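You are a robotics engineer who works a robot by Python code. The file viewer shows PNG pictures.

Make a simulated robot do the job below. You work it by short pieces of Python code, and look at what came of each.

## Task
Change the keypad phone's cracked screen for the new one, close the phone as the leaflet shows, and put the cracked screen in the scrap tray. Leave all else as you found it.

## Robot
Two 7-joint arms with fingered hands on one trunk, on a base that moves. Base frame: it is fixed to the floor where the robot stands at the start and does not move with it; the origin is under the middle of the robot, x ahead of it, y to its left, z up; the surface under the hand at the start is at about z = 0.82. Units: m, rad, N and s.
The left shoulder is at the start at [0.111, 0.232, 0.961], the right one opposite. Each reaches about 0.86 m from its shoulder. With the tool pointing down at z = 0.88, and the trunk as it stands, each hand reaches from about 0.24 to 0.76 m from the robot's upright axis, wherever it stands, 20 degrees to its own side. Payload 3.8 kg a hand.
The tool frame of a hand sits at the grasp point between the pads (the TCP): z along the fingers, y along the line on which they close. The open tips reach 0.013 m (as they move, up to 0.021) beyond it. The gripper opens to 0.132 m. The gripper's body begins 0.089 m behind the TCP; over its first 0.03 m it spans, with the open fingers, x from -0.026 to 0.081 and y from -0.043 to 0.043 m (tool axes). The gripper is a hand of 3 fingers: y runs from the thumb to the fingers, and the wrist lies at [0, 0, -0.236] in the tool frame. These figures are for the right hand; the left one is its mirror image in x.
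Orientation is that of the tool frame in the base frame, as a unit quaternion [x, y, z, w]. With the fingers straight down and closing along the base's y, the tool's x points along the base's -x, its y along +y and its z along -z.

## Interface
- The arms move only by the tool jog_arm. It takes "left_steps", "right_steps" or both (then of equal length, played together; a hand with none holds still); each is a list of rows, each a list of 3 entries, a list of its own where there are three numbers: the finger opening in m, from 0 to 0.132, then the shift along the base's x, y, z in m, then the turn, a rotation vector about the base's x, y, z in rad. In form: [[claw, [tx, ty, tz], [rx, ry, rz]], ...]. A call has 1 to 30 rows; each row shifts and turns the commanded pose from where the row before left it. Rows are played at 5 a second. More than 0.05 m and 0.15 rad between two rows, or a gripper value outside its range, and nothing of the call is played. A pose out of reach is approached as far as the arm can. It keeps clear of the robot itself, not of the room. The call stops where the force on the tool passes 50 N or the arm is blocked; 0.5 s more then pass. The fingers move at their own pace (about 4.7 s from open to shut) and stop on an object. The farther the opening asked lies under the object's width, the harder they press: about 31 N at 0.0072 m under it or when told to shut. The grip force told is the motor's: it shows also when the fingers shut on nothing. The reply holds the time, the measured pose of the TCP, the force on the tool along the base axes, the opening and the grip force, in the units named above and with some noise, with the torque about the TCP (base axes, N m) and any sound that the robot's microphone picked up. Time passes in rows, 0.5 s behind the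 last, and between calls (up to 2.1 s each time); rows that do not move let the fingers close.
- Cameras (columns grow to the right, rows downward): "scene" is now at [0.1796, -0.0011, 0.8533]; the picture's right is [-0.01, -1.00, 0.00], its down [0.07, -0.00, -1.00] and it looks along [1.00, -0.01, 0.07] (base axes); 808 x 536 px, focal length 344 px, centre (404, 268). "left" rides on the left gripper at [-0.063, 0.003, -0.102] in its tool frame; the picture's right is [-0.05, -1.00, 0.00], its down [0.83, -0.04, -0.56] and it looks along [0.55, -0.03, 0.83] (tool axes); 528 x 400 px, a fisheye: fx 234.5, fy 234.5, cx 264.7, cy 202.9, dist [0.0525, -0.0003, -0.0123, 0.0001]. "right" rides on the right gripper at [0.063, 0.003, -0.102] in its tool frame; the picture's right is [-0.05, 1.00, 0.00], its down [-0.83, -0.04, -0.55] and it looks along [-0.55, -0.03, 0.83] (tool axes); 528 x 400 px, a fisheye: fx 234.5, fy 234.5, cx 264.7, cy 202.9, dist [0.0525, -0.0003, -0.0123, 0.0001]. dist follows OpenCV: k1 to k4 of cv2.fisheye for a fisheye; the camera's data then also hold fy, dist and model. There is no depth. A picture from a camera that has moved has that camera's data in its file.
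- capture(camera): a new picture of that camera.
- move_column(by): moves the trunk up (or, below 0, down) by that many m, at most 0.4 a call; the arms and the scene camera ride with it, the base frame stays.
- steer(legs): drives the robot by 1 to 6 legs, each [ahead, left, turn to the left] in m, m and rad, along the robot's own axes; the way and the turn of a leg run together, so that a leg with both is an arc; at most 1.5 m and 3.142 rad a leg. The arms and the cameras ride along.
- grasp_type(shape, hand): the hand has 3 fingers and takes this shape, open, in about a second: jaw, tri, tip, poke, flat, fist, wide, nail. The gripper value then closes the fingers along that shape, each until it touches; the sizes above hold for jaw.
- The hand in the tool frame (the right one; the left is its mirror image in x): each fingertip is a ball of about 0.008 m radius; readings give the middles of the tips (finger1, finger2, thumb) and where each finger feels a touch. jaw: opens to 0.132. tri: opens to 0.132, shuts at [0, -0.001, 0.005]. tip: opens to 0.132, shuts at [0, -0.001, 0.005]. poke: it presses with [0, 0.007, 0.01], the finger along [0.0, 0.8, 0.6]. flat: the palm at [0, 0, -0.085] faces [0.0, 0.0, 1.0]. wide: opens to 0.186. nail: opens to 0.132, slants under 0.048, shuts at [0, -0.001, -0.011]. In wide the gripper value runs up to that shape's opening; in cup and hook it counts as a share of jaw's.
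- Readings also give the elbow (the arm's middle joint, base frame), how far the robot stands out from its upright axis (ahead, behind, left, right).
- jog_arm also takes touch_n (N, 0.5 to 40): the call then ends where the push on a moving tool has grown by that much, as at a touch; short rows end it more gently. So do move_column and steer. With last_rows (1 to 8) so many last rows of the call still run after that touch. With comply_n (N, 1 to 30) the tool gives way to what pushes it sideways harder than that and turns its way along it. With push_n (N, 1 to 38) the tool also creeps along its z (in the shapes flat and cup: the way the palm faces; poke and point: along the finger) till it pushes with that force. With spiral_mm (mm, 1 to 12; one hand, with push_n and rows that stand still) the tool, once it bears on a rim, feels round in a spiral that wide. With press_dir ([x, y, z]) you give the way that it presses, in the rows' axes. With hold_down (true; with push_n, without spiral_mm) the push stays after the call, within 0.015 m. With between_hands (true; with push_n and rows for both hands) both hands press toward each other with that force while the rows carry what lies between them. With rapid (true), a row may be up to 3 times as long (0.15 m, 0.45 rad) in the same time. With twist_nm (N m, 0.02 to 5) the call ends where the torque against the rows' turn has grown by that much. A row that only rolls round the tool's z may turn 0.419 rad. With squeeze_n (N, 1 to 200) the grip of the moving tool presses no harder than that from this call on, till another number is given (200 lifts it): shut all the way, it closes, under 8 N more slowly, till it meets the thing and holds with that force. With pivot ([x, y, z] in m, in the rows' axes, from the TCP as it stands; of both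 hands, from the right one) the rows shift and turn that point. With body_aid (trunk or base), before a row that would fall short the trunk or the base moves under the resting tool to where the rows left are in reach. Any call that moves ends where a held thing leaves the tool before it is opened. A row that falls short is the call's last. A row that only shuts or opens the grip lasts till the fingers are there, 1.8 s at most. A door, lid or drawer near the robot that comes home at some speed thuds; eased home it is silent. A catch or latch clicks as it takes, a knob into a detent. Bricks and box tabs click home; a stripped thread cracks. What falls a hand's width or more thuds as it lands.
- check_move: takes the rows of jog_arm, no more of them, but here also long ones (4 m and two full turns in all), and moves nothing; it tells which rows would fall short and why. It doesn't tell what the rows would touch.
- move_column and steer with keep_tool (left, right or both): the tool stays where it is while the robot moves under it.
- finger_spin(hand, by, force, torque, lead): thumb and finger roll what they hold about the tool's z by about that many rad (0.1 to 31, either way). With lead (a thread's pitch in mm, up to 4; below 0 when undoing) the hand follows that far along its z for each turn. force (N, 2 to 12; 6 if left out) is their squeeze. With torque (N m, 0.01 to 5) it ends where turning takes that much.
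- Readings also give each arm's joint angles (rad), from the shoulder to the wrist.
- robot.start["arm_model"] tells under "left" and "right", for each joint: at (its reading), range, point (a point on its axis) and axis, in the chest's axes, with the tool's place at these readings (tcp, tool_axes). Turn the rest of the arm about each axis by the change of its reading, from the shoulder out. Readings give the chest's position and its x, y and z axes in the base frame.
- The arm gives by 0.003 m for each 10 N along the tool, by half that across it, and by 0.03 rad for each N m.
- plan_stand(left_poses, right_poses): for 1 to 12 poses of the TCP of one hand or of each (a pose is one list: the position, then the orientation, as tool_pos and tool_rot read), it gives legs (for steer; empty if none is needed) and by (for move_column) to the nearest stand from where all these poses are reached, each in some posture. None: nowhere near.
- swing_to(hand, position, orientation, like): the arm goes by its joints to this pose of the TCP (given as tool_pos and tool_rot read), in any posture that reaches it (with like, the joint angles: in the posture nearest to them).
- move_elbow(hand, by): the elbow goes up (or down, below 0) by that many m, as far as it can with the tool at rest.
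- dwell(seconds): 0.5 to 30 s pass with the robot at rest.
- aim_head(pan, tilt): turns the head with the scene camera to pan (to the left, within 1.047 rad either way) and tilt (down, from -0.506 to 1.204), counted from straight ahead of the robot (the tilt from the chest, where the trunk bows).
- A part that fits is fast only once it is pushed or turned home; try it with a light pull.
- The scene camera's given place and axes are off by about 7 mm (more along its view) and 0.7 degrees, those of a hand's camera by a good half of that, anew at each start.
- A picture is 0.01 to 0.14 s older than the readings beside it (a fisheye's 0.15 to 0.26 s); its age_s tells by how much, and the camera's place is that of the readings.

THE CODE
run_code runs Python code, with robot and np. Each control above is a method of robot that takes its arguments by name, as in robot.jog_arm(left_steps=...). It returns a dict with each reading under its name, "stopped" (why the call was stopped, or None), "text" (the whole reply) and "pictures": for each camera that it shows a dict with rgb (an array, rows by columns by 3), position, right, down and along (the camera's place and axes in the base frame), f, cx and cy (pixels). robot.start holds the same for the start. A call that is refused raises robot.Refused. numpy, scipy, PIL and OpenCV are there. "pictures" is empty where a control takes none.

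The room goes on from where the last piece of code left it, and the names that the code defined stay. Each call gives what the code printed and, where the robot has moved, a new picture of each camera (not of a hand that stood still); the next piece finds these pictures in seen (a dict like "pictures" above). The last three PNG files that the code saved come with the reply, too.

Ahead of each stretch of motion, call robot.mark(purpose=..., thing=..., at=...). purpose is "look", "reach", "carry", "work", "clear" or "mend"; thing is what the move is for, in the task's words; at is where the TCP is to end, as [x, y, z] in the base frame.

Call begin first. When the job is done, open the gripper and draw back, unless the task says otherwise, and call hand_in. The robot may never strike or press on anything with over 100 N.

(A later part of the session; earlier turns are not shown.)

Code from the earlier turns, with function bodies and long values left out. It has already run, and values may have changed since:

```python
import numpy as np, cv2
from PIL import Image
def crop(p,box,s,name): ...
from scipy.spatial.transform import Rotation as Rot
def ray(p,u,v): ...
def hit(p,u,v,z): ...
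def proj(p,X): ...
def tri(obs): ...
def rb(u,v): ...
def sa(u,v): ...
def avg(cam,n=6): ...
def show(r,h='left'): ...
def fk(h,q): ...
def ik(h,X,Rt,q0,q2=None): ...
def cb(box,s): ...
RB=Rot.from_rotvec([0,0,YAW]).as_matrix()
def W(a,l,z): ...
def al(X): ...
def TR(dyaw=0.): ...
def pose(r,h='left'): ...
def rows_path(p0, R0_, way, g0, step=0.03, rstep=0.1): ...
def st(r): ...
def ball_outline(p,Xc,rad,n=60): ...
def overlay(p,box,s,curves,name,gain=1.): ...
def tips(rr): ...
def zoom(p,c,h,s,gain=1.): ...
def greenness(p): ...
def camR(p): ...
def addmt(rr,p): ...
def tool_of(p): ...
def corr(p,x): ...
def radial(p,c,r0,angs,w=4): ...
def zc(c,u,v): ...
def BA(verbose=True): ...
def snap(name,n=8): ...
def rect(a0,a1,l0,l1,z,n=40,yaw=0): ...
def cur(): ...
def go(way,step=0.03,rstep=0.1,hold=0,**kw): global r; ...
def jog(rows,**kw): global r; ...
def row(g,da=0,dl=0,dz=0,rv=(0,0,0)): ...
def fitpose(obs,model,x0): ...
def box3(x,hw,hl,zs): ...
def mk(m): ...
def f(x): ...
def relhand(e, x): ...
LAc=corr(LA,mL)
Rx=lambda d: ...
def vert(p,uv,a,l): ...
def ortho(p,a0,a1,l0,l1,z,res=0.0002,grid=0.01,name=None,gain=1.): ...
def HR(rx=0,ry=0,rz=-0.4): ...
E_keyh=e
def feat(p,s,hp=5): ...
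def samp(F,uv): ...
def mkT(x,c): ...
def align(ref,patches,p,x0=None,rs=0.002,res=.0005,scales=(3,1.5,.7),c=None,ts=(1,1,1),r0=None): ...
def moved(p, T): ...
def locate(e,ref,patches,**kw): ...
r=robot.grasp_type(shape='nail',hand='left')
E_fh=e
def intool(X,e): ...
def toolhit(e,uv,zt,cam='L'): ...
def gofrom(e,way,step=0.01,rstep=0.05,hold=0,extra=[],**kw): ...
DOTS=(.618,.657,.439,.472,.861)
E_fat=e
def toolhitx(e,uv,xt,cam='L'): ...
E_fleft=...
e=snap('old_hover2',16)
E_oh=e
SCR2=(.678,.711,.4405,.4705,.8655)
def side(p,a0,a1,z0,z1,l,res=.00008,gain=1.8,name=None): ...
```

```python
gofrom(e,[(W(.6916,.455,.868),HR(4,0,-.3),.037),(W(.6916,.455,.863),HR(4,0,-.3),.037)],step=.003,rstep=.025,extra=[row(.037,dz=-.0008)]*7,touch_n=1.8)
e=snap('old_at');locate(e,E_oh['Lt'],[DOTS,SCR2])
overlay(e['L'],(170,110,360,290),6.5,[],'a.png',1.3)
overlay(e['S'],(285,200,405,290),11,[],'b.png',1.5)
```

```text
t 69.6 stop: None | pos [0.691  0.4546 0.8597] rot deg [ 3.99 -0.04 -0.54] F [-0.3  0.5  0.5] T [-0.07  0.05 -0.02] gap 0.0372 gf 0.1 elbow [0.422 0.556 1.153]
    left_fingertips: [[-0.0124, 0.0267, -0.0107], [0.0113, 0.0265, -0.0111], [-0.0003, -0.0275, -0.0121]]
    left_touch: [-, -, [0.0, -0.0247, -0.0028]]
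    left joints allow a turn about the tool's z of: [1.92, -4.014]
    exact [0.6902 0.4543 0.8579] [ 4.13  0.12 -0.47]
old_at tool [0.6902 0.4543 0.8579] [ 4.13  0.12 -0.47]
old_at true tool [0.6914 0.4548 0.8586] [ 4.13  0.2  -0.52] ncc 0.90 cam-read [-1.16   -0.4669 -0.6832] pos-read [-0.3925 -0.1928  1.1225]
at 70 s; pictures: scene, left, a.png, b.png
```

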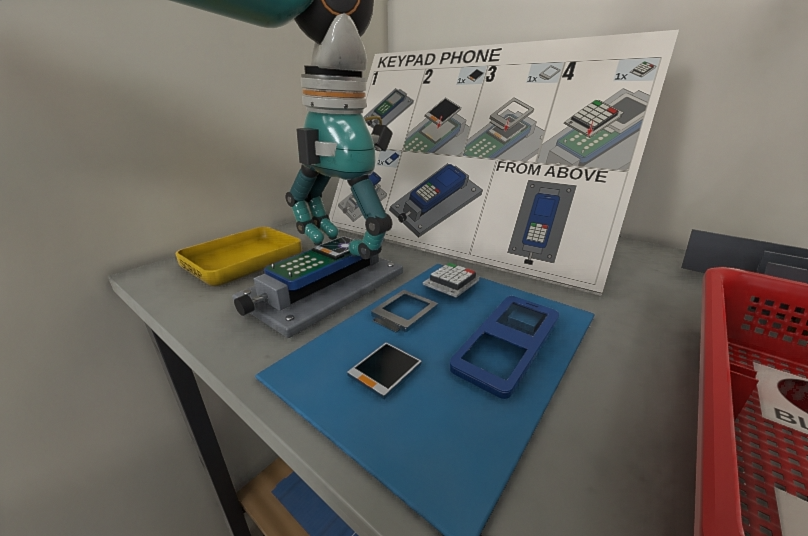

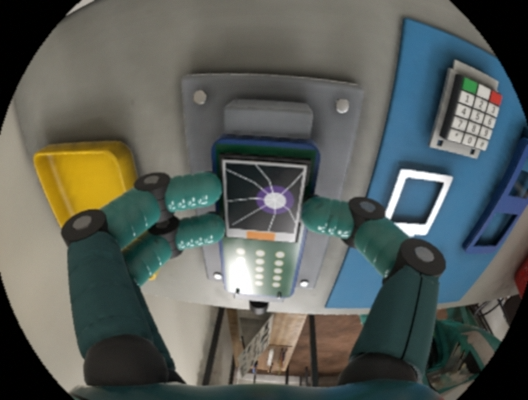

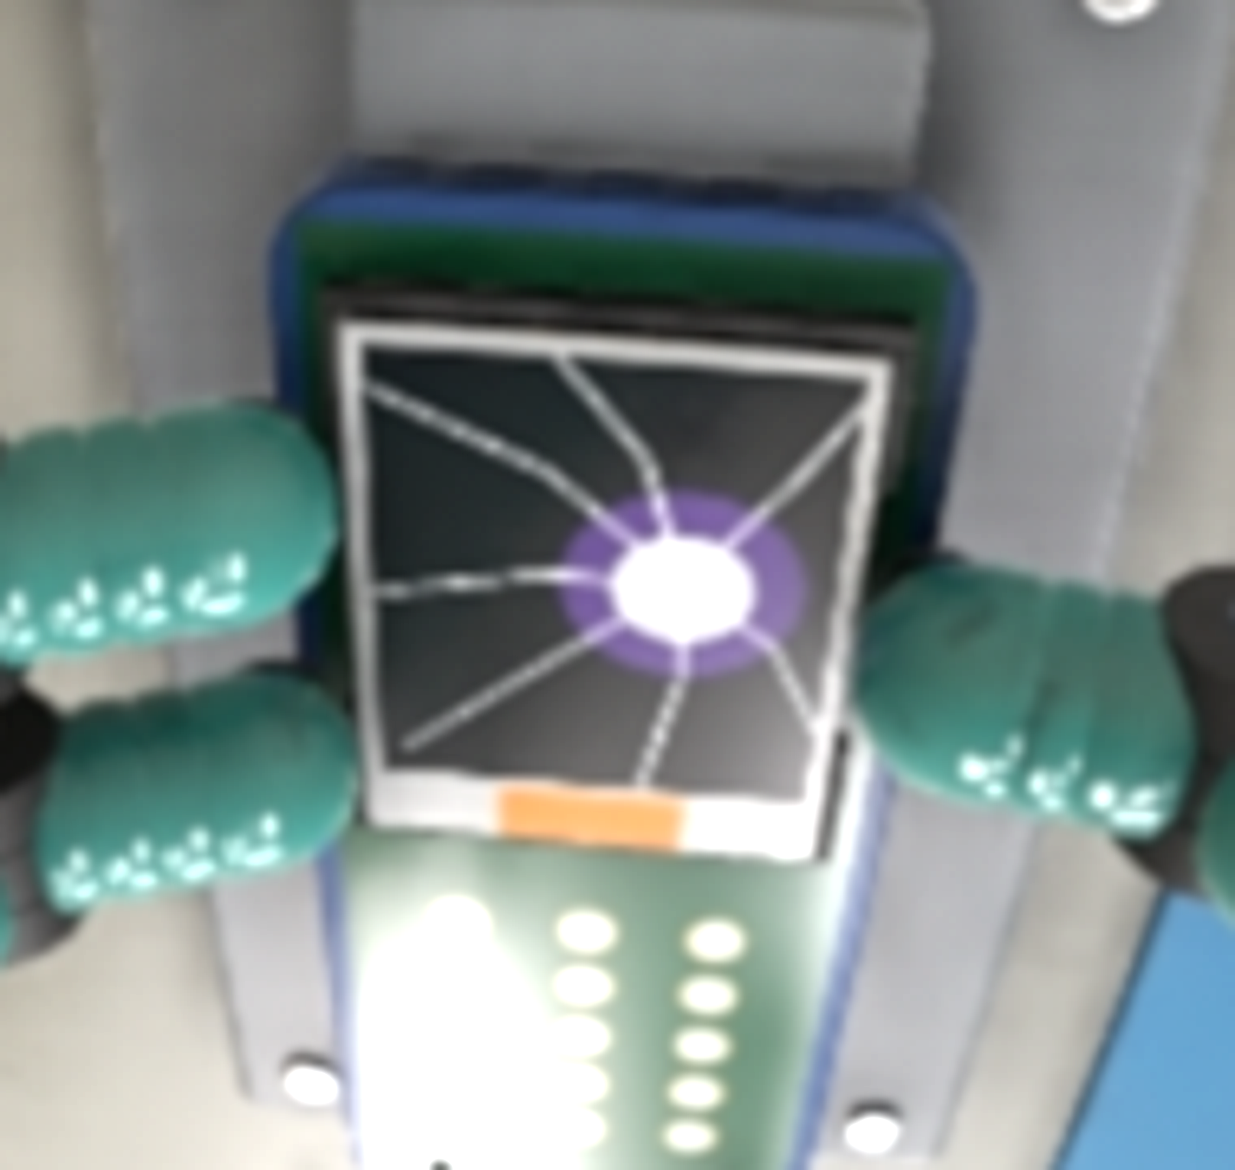

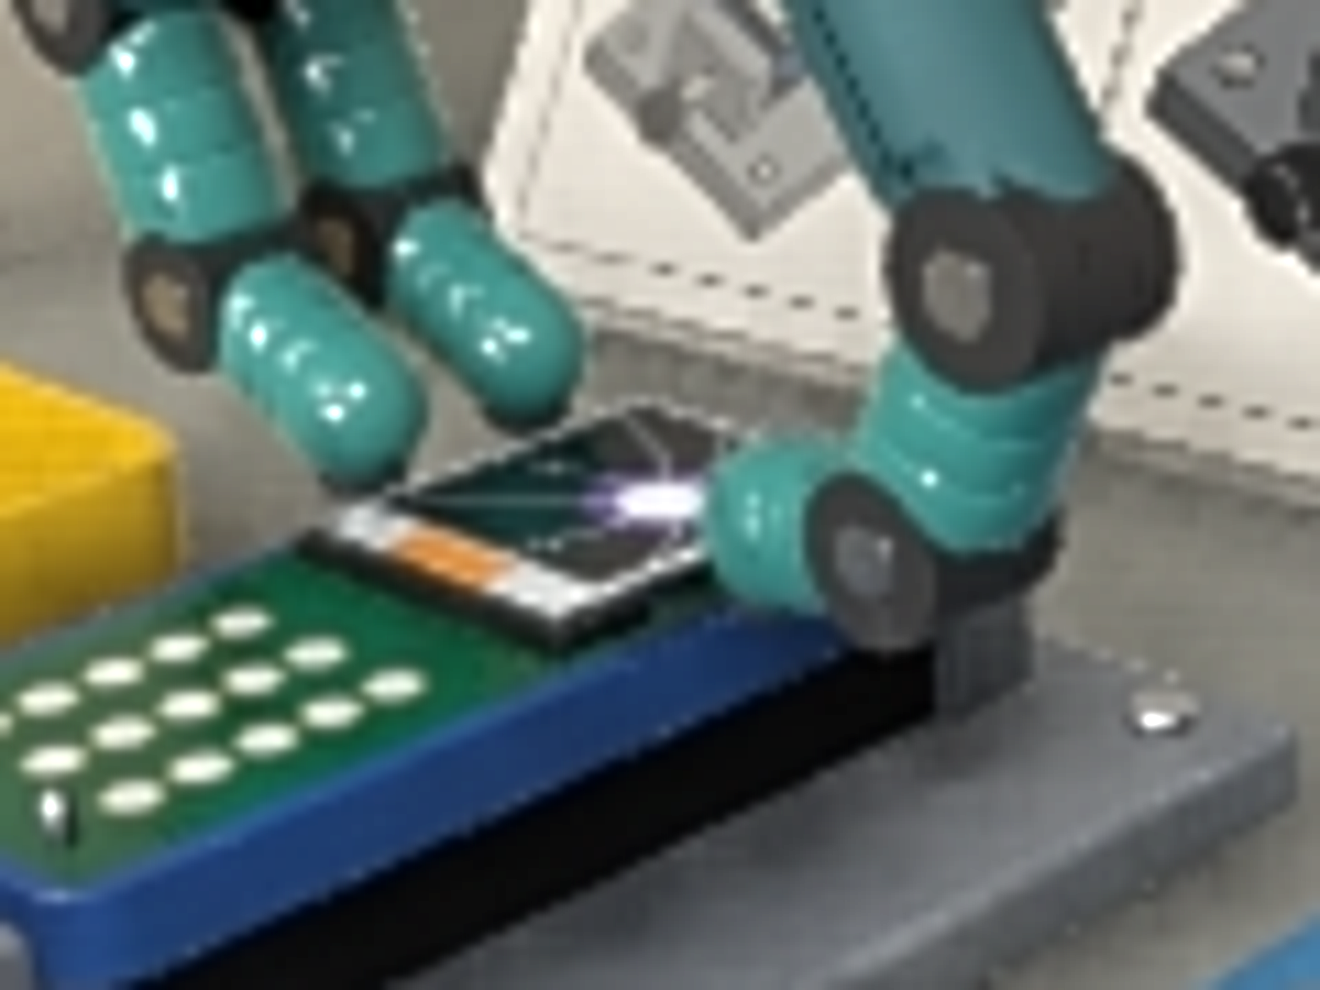

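```python
E_oat=e
jog([row(.026)]*5,squeeze_n=5)
e=snap('old_grip');locate(e,E_oat['Lt'],[DOTS,SCR2])
overlay(e['L'],(170,110,360,290),6.5,[],'a.png',1.3)
overlay(e['S'],(285,200,405,290),11,[],'b.png',1.5)
```

```text
t 71.1 stop: None | pos [0.6914 0.4543 0.8592] rot deg [ 3.95  0.06 -0.54] F [ 1.1 -0.3  0.8] T [ 0.02  0.   -0.02] gap 0.0319 gf 4.8 elbow [0.421 0.557 1.151]
    left_mean force: [0.09, -0.51, 0.9]
    left_fingertips: [[-0.012, 0.0243, -0.0101], [0.0117, 0.024, -0.0116], [0.0009, -0.0253, -0.0122]]
    left_touch: [[-0.0135, 0.0193, -0.0032], [0.0113, 0.0194, -0.0024], [-0.0003, -0.0181, -0.0066]]
    left joints allow a turn about the tool's z of: [1.92, -4.014]
    exact [0.6911 0.4561 0.8579] [ 4.07  0.11 -0.49]
old_grip tool [0.6911 0.4561 0.8579] [ 4.07  0.11 -0.49]
old_grip true tool [0.6918 0.455  0.859 ] [ 4.1   0.14 -0.74] ncc 0.99 cam-read [-0.6441  1.1513 -1.0976] pos-read [-0.4034 -0.6968  0.2232]
at 71 s; pictures: scene, left, a.png, b.png
```

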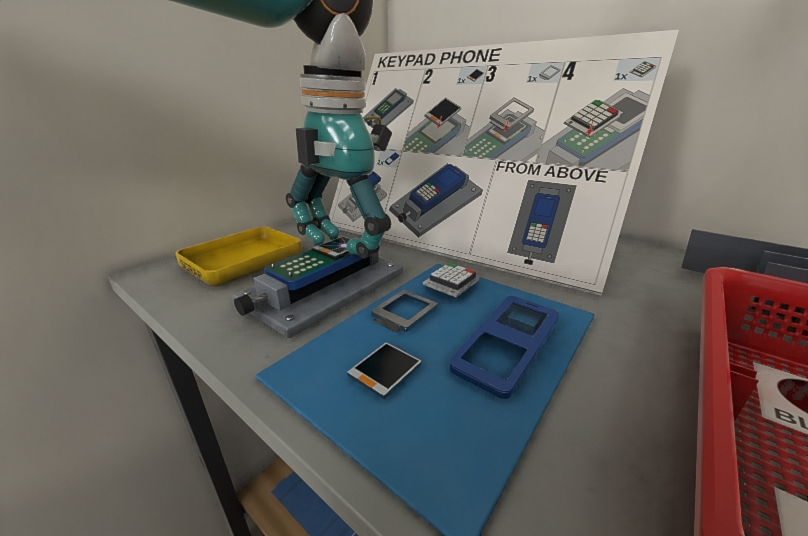

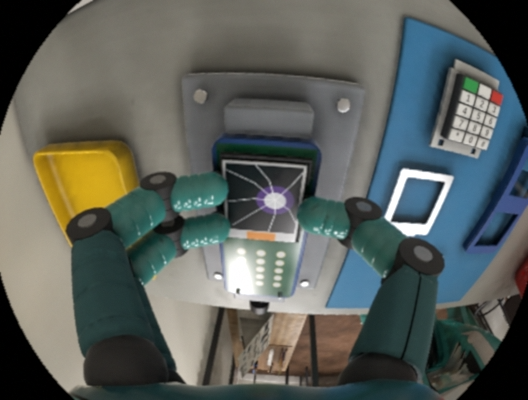

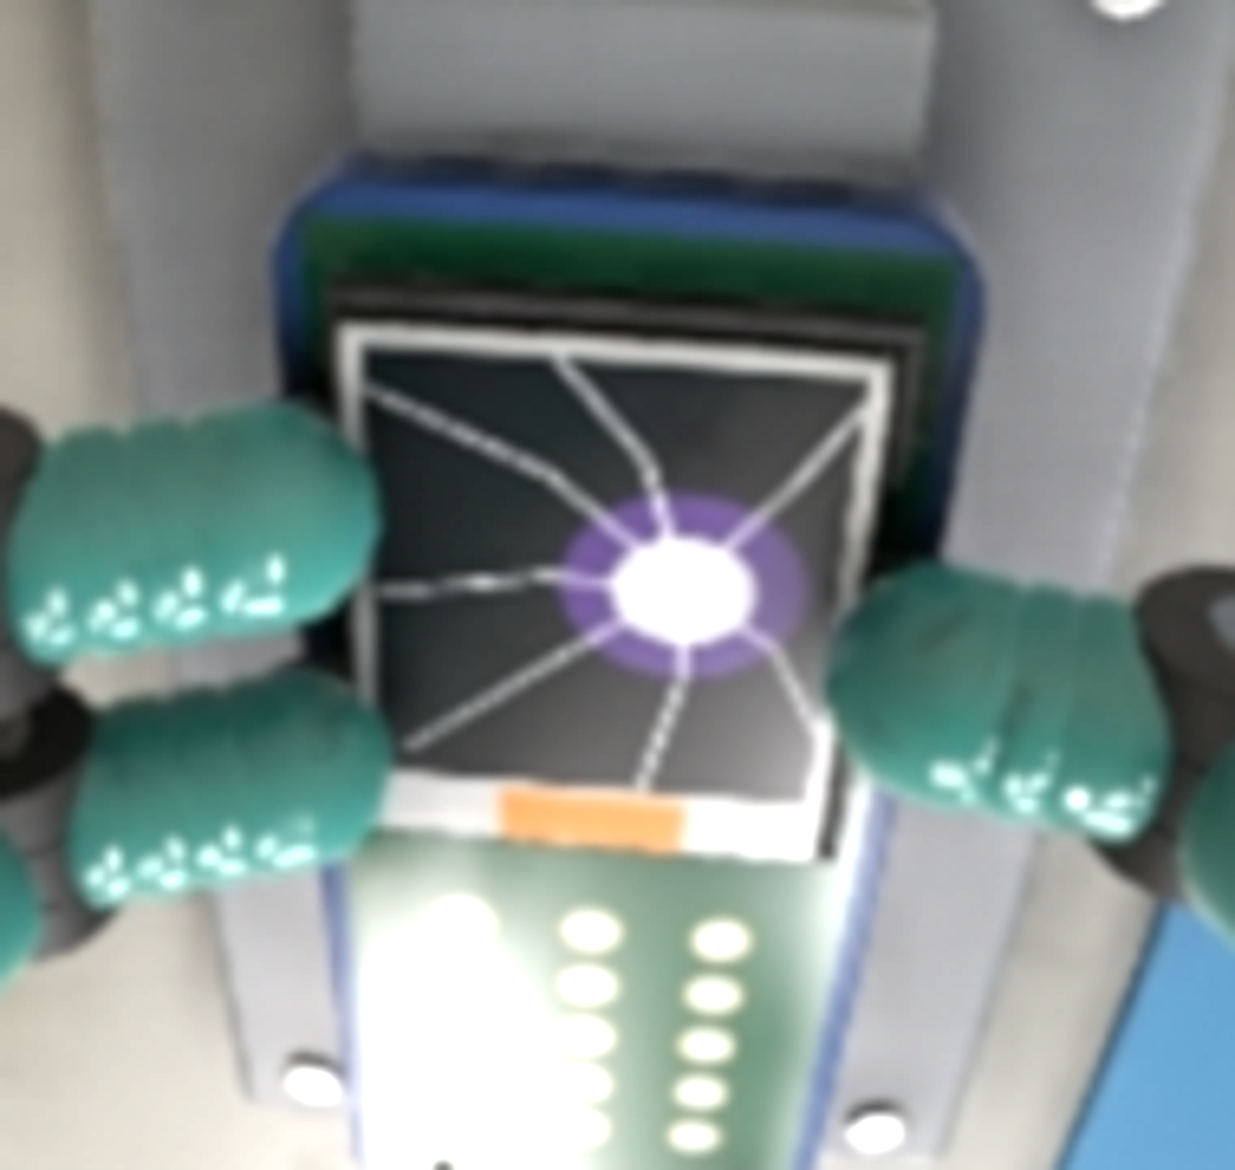

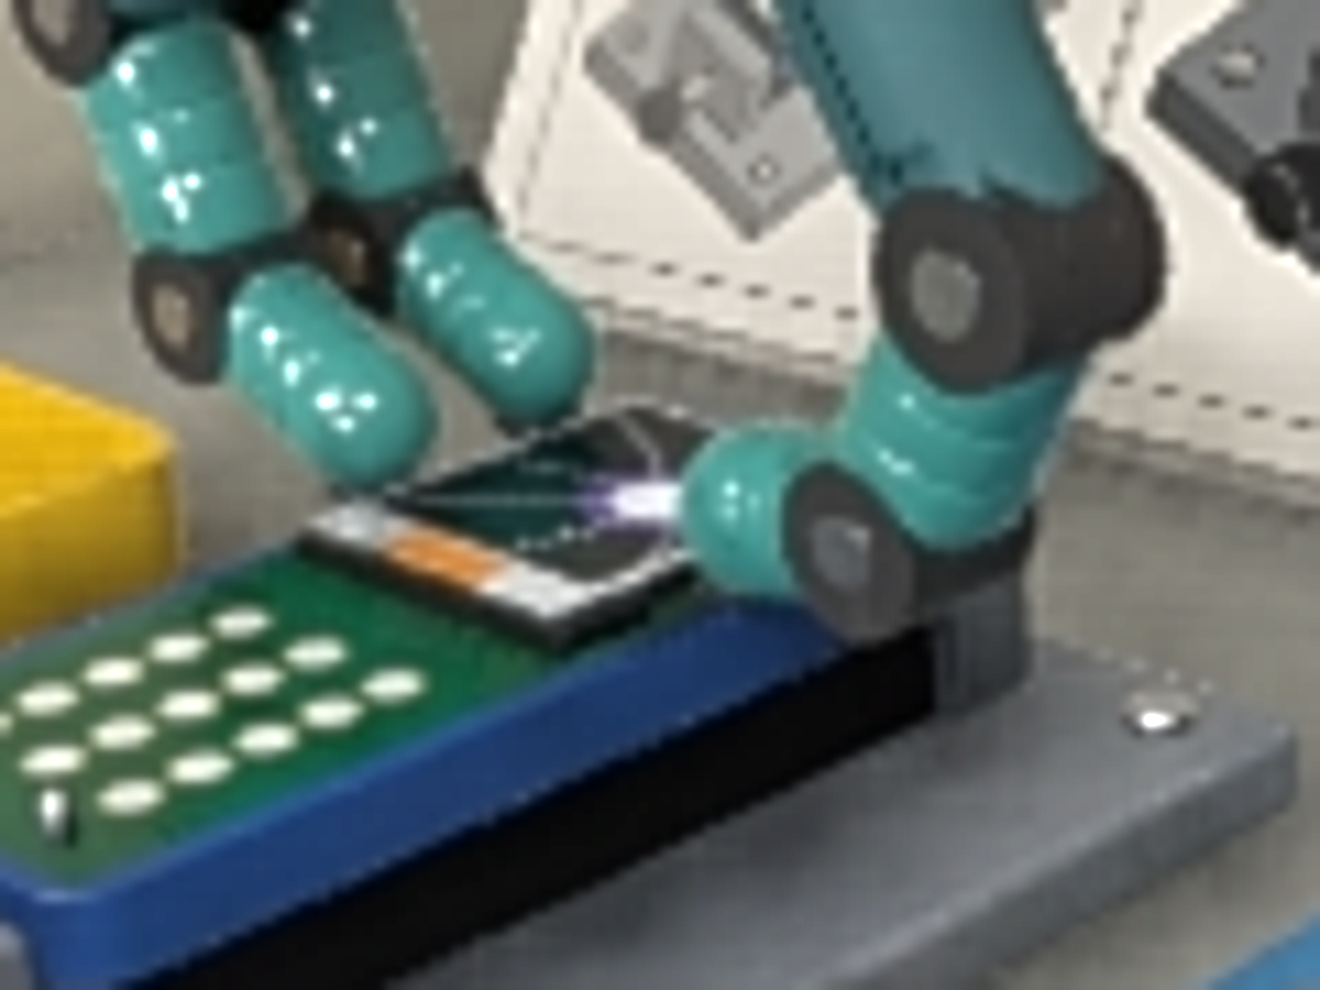

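```python
E_ogrip=e
robot.mark(purpose='carry',thing='cracked screen to the scrap tray',at=W(.645,.595,.83).tolist())
jog([row(.026,dz=.001)]*3+[row(.026,dz=.002)]*3,touch_n=4)
e=snap('old_lift')
overlay(e['L'],(170,110,360,290),6.5,[],'a.png',1.3)
overlay(e['S'],(285,200,405,290),11,[],'b.png',1.5)
Image.fromarray(np.hstack([ortho(LAc,.56,.73,.52,.71,.84,res=.0003),ortho(E_keyh['Lt'],.56,.73,.52,.71,.84,res=.0003)])).save('c.png')
```

```text
t 72.8 stop: None | pos [0.6907 0.4552 0.8655] rot deg [ 3.95  0.06 -0.54] F [-0.2  0.6 -0.4] T [0.   0.   0.02] gap 0.0316 gf 4.8 elbow [0.42  0.555 1.158]
    left_fingertips: [[-0.012, 0.0243, -0.0101], [0.0117, 0.024, -0.0116], [0.0009, -0.0253, -0.0122]]
    left_touch: [[-0.0108, 0.0189, -0.0039], [0.0109, 0.0184, -0.0035], [0.0001, -0.0188, -0.0039]]
    left joints allow a turn about the tool's z of: [1.92, -4.014]
    exact [0.6912 0.4549 0.8657] [ 4.06  0.03 -0.51]
old_lift tool [0.6912 0.4549 0.8657] [ 4.06  0.03 -0.51]
at 73 s; pictures: scene, left, a.png, b.png, c.png
```

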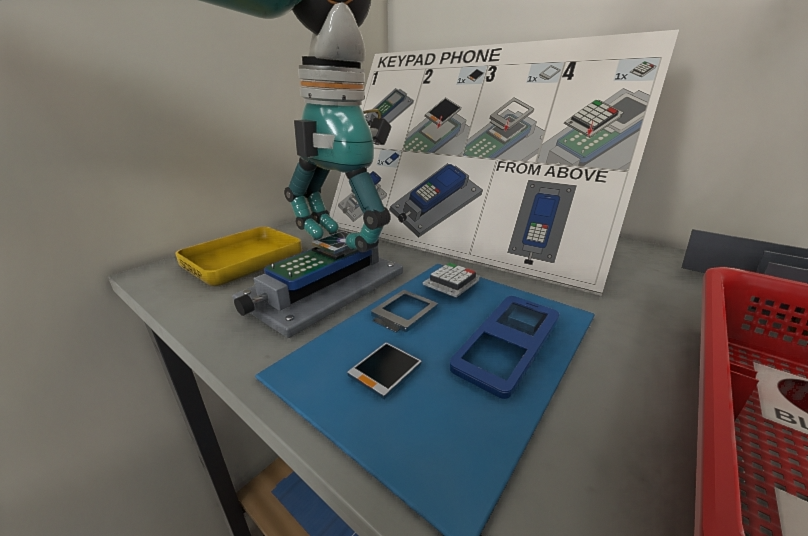

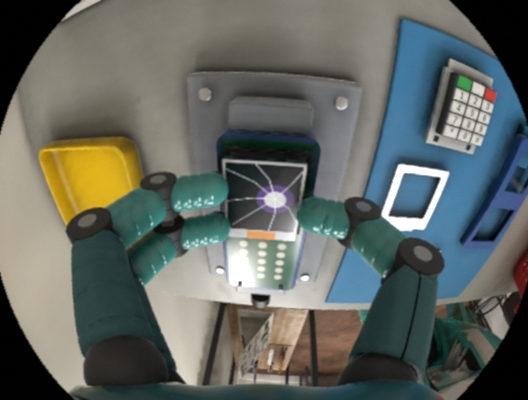

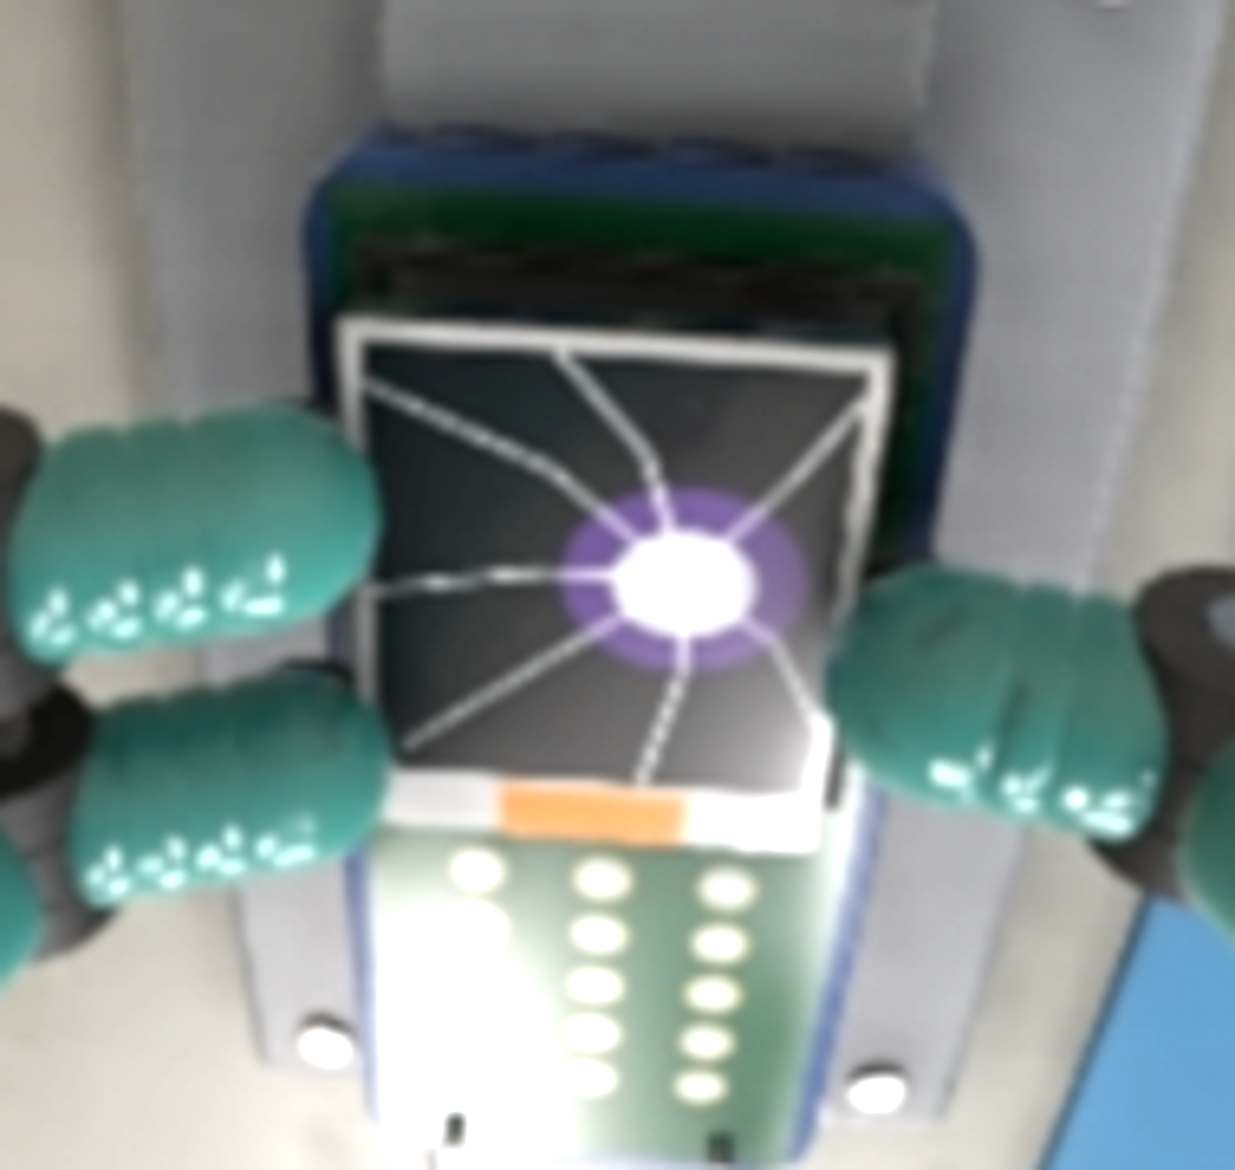

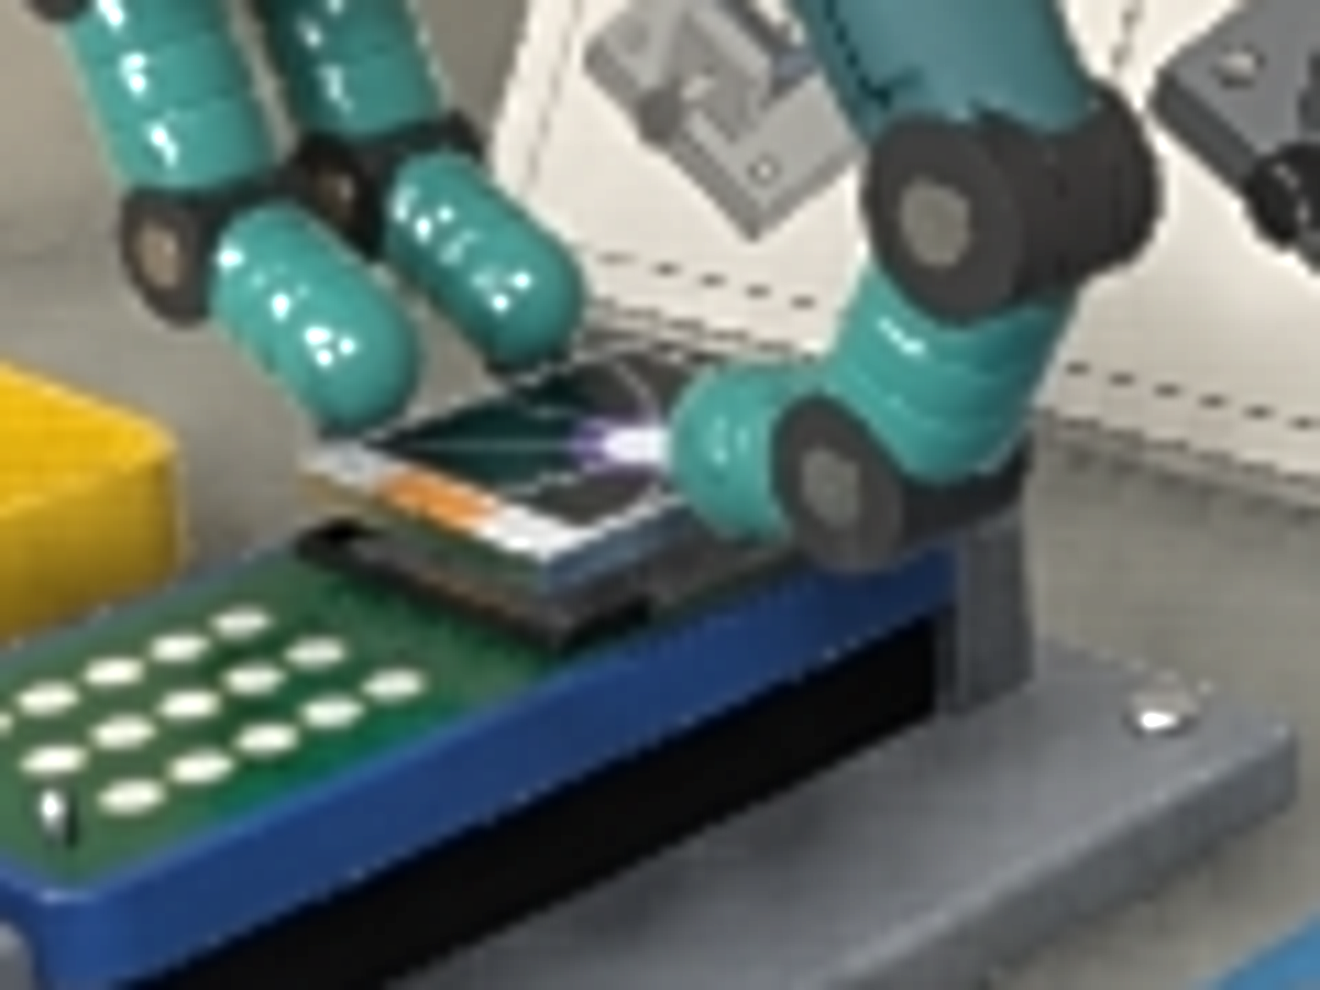

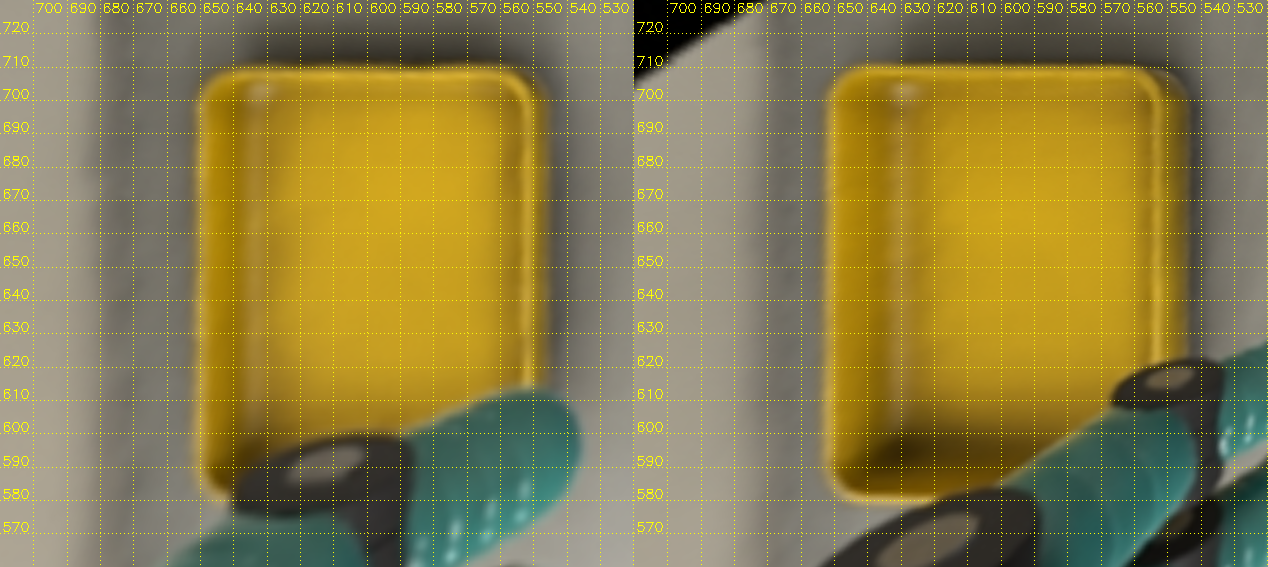

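```python
C=np.array(r['chest axes']).T;c0=np.array(r['chest position'])
for X,yw in [([.68,.5,.885],-25),([.66,.56,.88],-60),([.6475,.595,.86],-90),([.6475,.595,.828],-90)]:
    for q2 in(.9,1.1,1.3,1.5):
        q,er,el=ik('left',W(*X),HR(0,0,yw),r['left_joint angles'],q2);print(X,q.round(2),round(er,4),al(el).round(3))
print(r['left_joint angles'])
Rz=lambda d:Rot.from_rotvec([0,0,np.radians(d)]).as_matrix()
way=[(W(.69,.46,.882),Rz(-4)@HR(4,0,0),.026),(W(.672,.53,.886),Rz(-45)@HR(3,0,0),.026),(W(.65,.59,.872),Rz(-84)@HR(3,0,0),.026),(W(.6475,.595,.852),Rz(-90)@HR(3,0,0),.026)]
p0,Rn=cur();rows=rows_path(p0,Rn,way+[(W(.6475,.595,.826),way[-1][1],.026)],None,.02,.11);print(len(rows),robot.check_move(left_steps=rows)['text'])
for u,v in [((205,278),None)]: pass
print('wall',[al(hit(LAc,*uv,.823)) for uv in [(88,60),(92,120),(100,160)]])
```

```text
[0.68, 0.5, 0.885] [ 1.32  0.9  -0.79  1.46 -1.85  1.75 -1.69] 0.0 [0.392 0.566 1.077]
[0.68, 0.5, 0.885] [ 1.77  1.06 -1.57  1.47 -1.41  1.31 -1.66] 0.0 [0.398 0.571 1.193]
[0.68, 0.5, 0.885] [ 1.77  1.06 -1.57  1.47 -1.41  1.31 -1.66] 0.0001 [0.398 0.571 1.193]
[0.68, 0.5, 0.885] [ 1.77  1.06 -1.57  1.47 -1.41  1.31 -1.66] 0.0003 [0.398 0.571 1.193]
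[0.66, 0.56, 0.88] [ 2.26  0.91 -2.57  1.4  -0.67  0.84 -2.73] 0.0 [0.426 0.515 1.297]
[0.66, 0.56, 0.88] [ 2.    1.1  -2.03  1.41 -1.14  1.09 -2.5 ] 0.0 [0.389 0.566 1.243]
[0.66, 0.56, 0.88] [ 1.72  1.15 -1.57  1.41 -1.4   1.3  -2.43] 0.0001 [0.372 0.587 1.191]
[0.66, 0.56, 0.88] [ 1.72  1.15 -1.57  1.41 -1.4   1.3  -2.43] 0.0002 [0.371 0.587 1.191]
[0.6475, 0.595, 0.86] [ 1.48  1.16 -1.25  1.38 -1.57  1.41 -3.  ] 0.029 [0.35  0.598 1.144]
[0.6475, 0.595, 0.86] [ 1.48  1.16 -1.26  1.38 -1.57  1.41 -3.  ] 0.029 [0.35  0.598 1.144]
[0.6475, 0.595, 0.86] [ 1.48  1.16 -1.26  1.38 -1.57  1.4  -3.  ] 0.0289 [0.35  0.598 1.145]
[0.6475, 0.595, 0.86] [ 1.49  1.16 -1.26  1.38 -1.57  1.4  -3.  ] 0.0289 [0.35  0.598 1.145]
[0.6475, 0.595, 0.828] [ 1.47  1.14 -1.32  1.36 -1.57  1.33 -3.  ] 0.0328 [0.355 0.596 1.136]
[0.6475, 0.595, 0.828] [ 1.47  1.14 -1.33  1.36 -1.57  1.32 -3.  ] 0.0327 [0.355 0.596 1.136]
[0.6475, 0.595, 0.828] [ 1.47  1.14 -1.33  1.36 -1.57  1.32 -3.  ] 0.0327 [0.355 0.596 1.136]
[0.6475, 0.595, 0.828] [ 1.47  1.14 -1.33  1.36 -1.57  1.32 -3.  ] 0.0326 [0.355 0.596 1.136]
[1.658, 0.942, -1.407, 1.513, -1.609, 1.417, -1.058]
19 every row is in reach
left fingertips at the last pose, as now bent (base frame): [[0.884, 0.084, 0.839], [0.898, 0.103, 0.839], [0.851, 0.122, 0.838]]
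wall [array([0.7453, 0.6838, 0.823 ]), array([0.6634, 0.6924, 0.823 ]), array([0.6024, 0.6951, 0.823 ])]
at 73 s; pictures: scene
```

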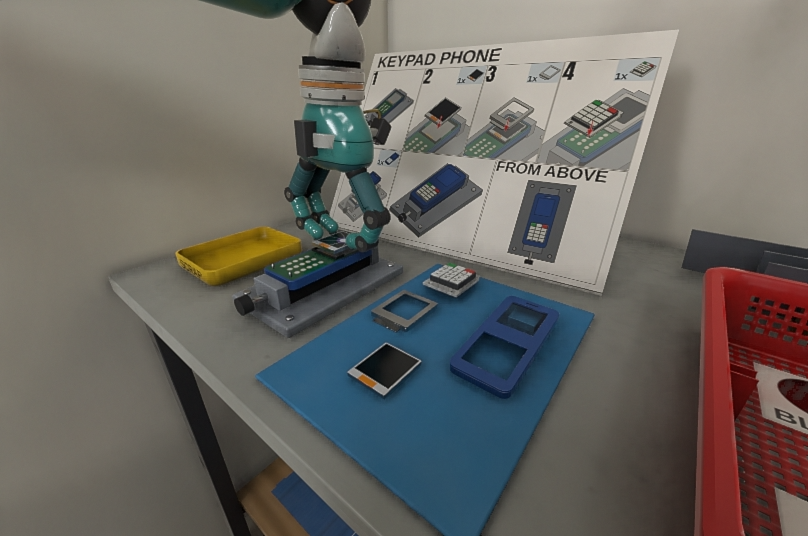

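```python
RT=Rz(-78)@HR(3,0,0)
go([(W(.69,.46,.882),Rz(-4)@HR(4,0,0),.026),(W(.672,.53,.886),Rz(-40)@HR(3,0,0),.026),(W(.649,.59,.872),Rz(-73)@HR(3,0,0),.026),(W(.646,.595,.850),RT,.026)],step=.016,rstep=.1)
e=snap('old_over_tray');print(r['left_joint angles'])
overlay(e['L'],(60,60,460,330),3.2,[proj(e['L'],rect(.58,.71,.551,.651,.843))],'a.png',1.1)
overlay(e['S'],(160,170,330,300),7,[proj(e['S'],rect(.58,.71,.551,.651,.843))],'b.png',1.4)
overlay(e['S'],(290,215,390,285),12,[],'c.png',1.5)
```

```text
t 76.6 stop: None | pos [0.646  0.5963 0.8513] rot deg [  2.41  -2.22 -77.73] F [-0.9 -0.3  0. ] T [ 0.01 -0.    0.03] gap 0.0316 gf 5.1 elbow [0.342 0.598 1.156]
    left_fingertips: [[-0.012, 0.0243, -0.0101], [0.0117, 0.024, -0.0116], [0.0009, -0.0253, -0.0122]]
    left_touch: [[-0.0113, 0.0193, -0.0041], [0.0113, 0.0193, -0.0031], [0.0017, -0.0185, -0.0038]]
    left joints allow a turn about the tool's z of: [0.175, -5.76]
    exact [0.6461 0.594  0.8521] [  2.48  -2.21 -77.75]
old_over_tray tool [0.6461 0.594  0.8521] [  2.48  -2.21 -77.75]
[1.517, 1.203, -1.361, 1.415, -1.529, 1.286, -2.796]
at 77 s; pictures: scene, left, a.png, b.png, c.png
```

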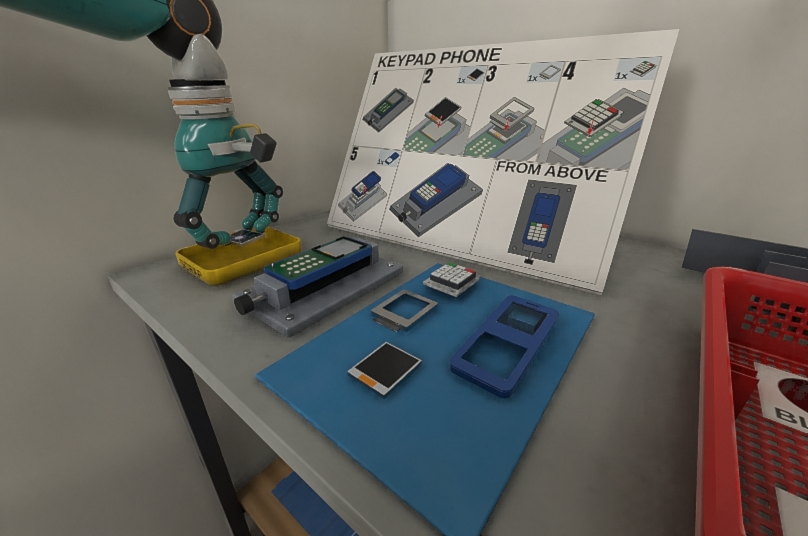

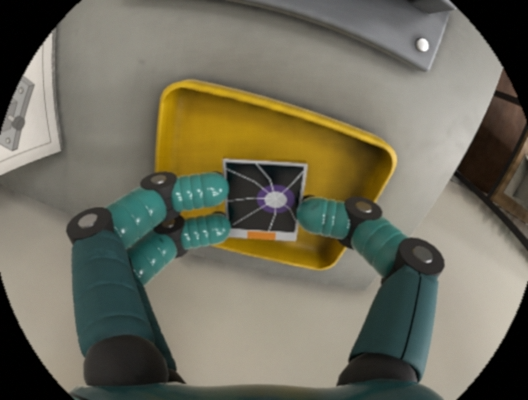

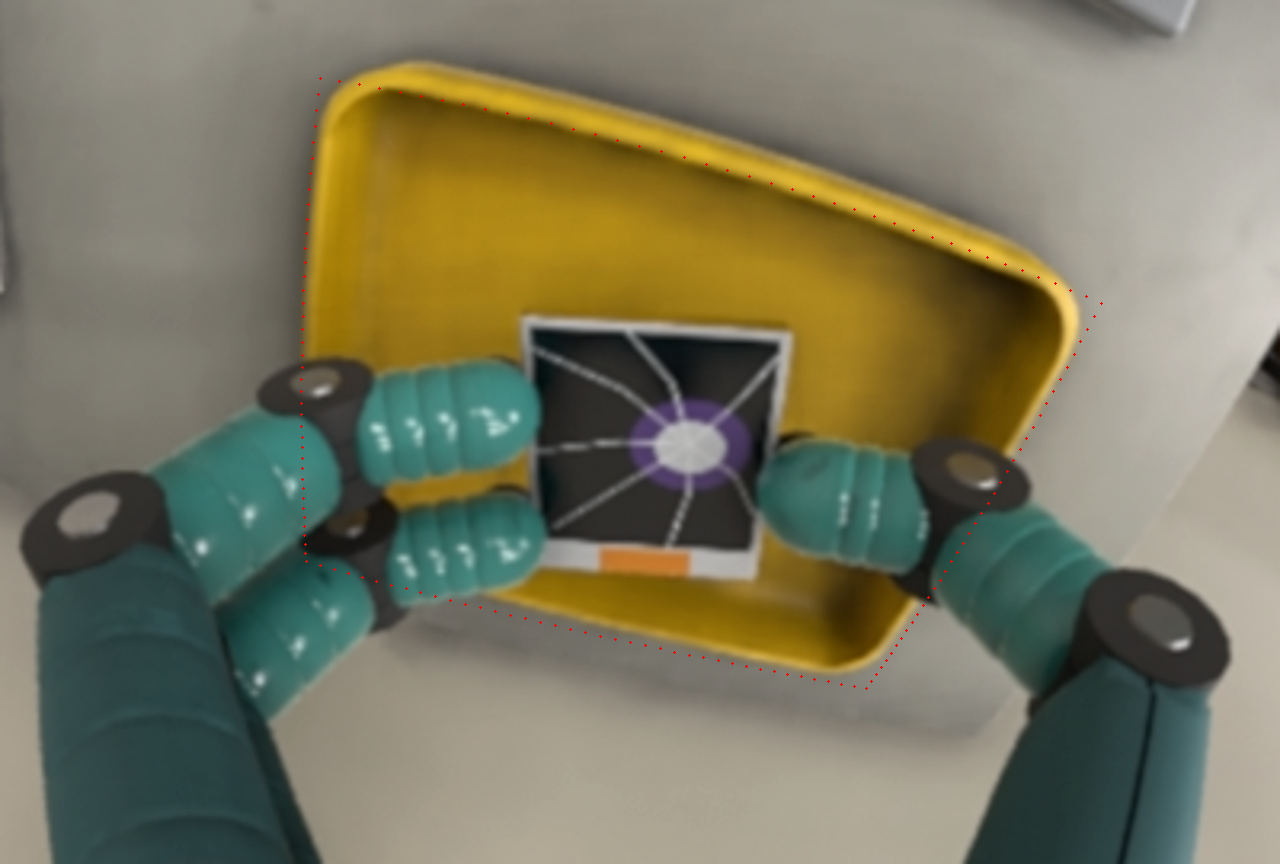

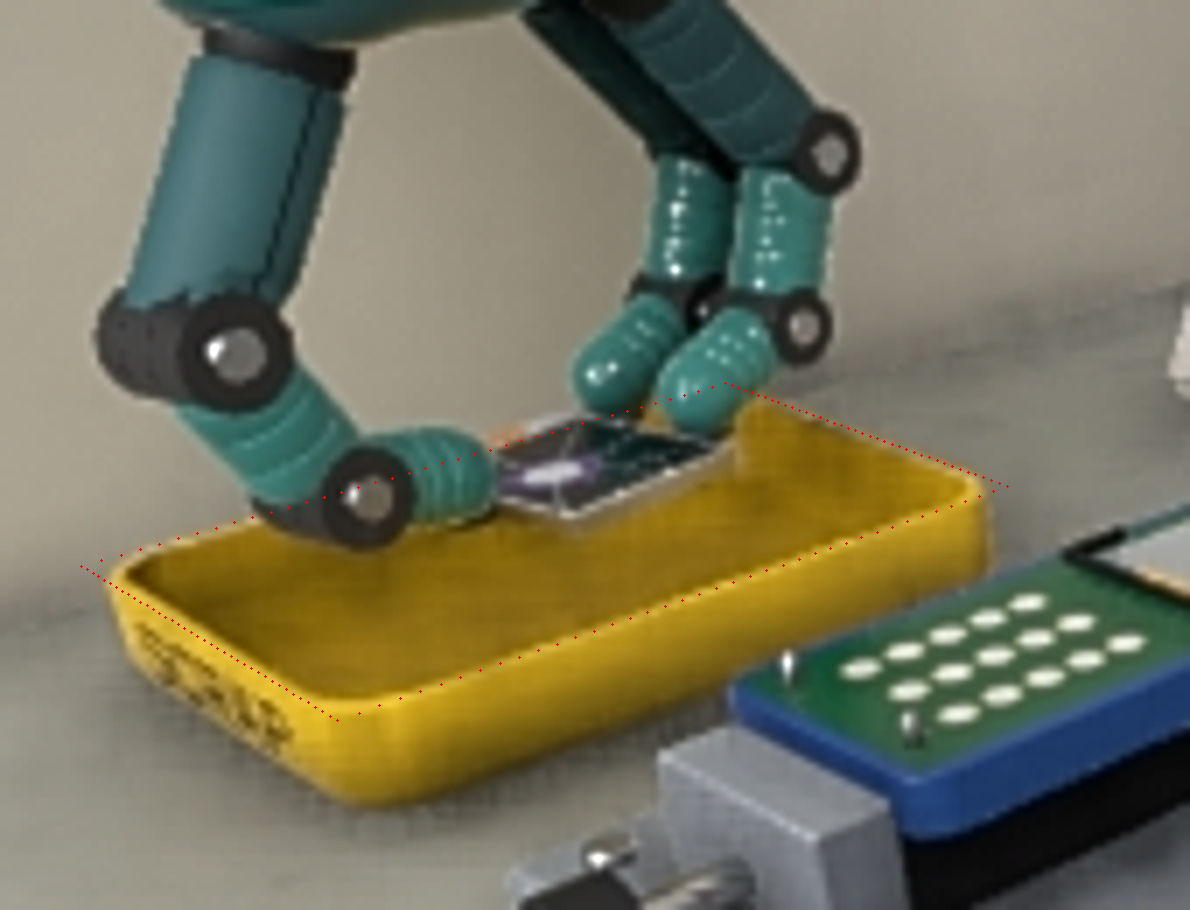

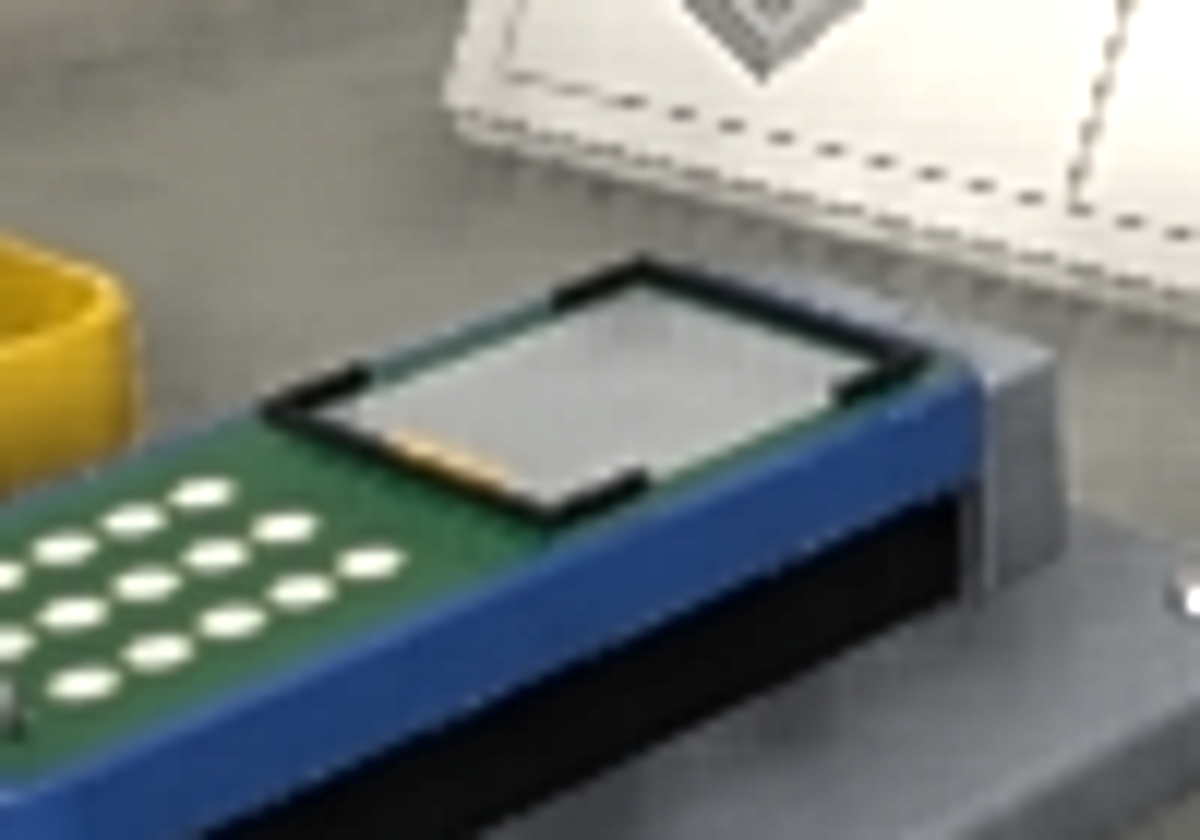

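```python
E_empty=e
jog([row(.026,.0004,0,-.005)]*4+[row(.026,dz=-.0012)]*10,touch_n=1.8)
e=snap('old_down')
overlay(e['L'],(60,60,460,330),3.2,[],'a.png',1.1)
overlay(e['S'],(160,170,330,300),7,[proj(e['S'],rect(.58,.71,.551,.651,.843))],'b.png',1.4)
```

```text
t 79.7 stop: stopped in row 13 (left hand): the force on the tool changed by as much as was asked; the commanded pose now lies on the row's line, as far along as the tool got | pos [0.6457 0.5938 0.8238] rot deg [  2.25  -2.14 -77.64] F [ 0.7 -0.3  0.2] T [0.02 0.01 0.04] gap 0.0318 gf 5.7 elbow [0.347 0.602 1.139]
    left_fingertips: [[-0.012, 0.0243, -0.0101], [0.0117, 0.024, -0.0116], [0.0009, -0.0253, -0.0122]]
    left_touch: [[-0.0123, 0.0191, -0.0041], [0.0112, 0.0194, -0.0025], [0.0006, -0.0186, -0.0039]]
    left joints allow a turn about the tool's z of: [0.175, -5.76]
    stopped in row 13 (left hand): the force on the tool changed by as much as was asked; the commanded pose now lies on the row's line, as far along as the tool got
    exact [0.6469 0.5962 0.8233] [  2.46  -2.21 -77.73]
old_down tool [0.6469 0.5962 0.8233] [  2.46  -2.21 -77.73]
at 80 s; pictures: scene, left, a.png, b.png
```

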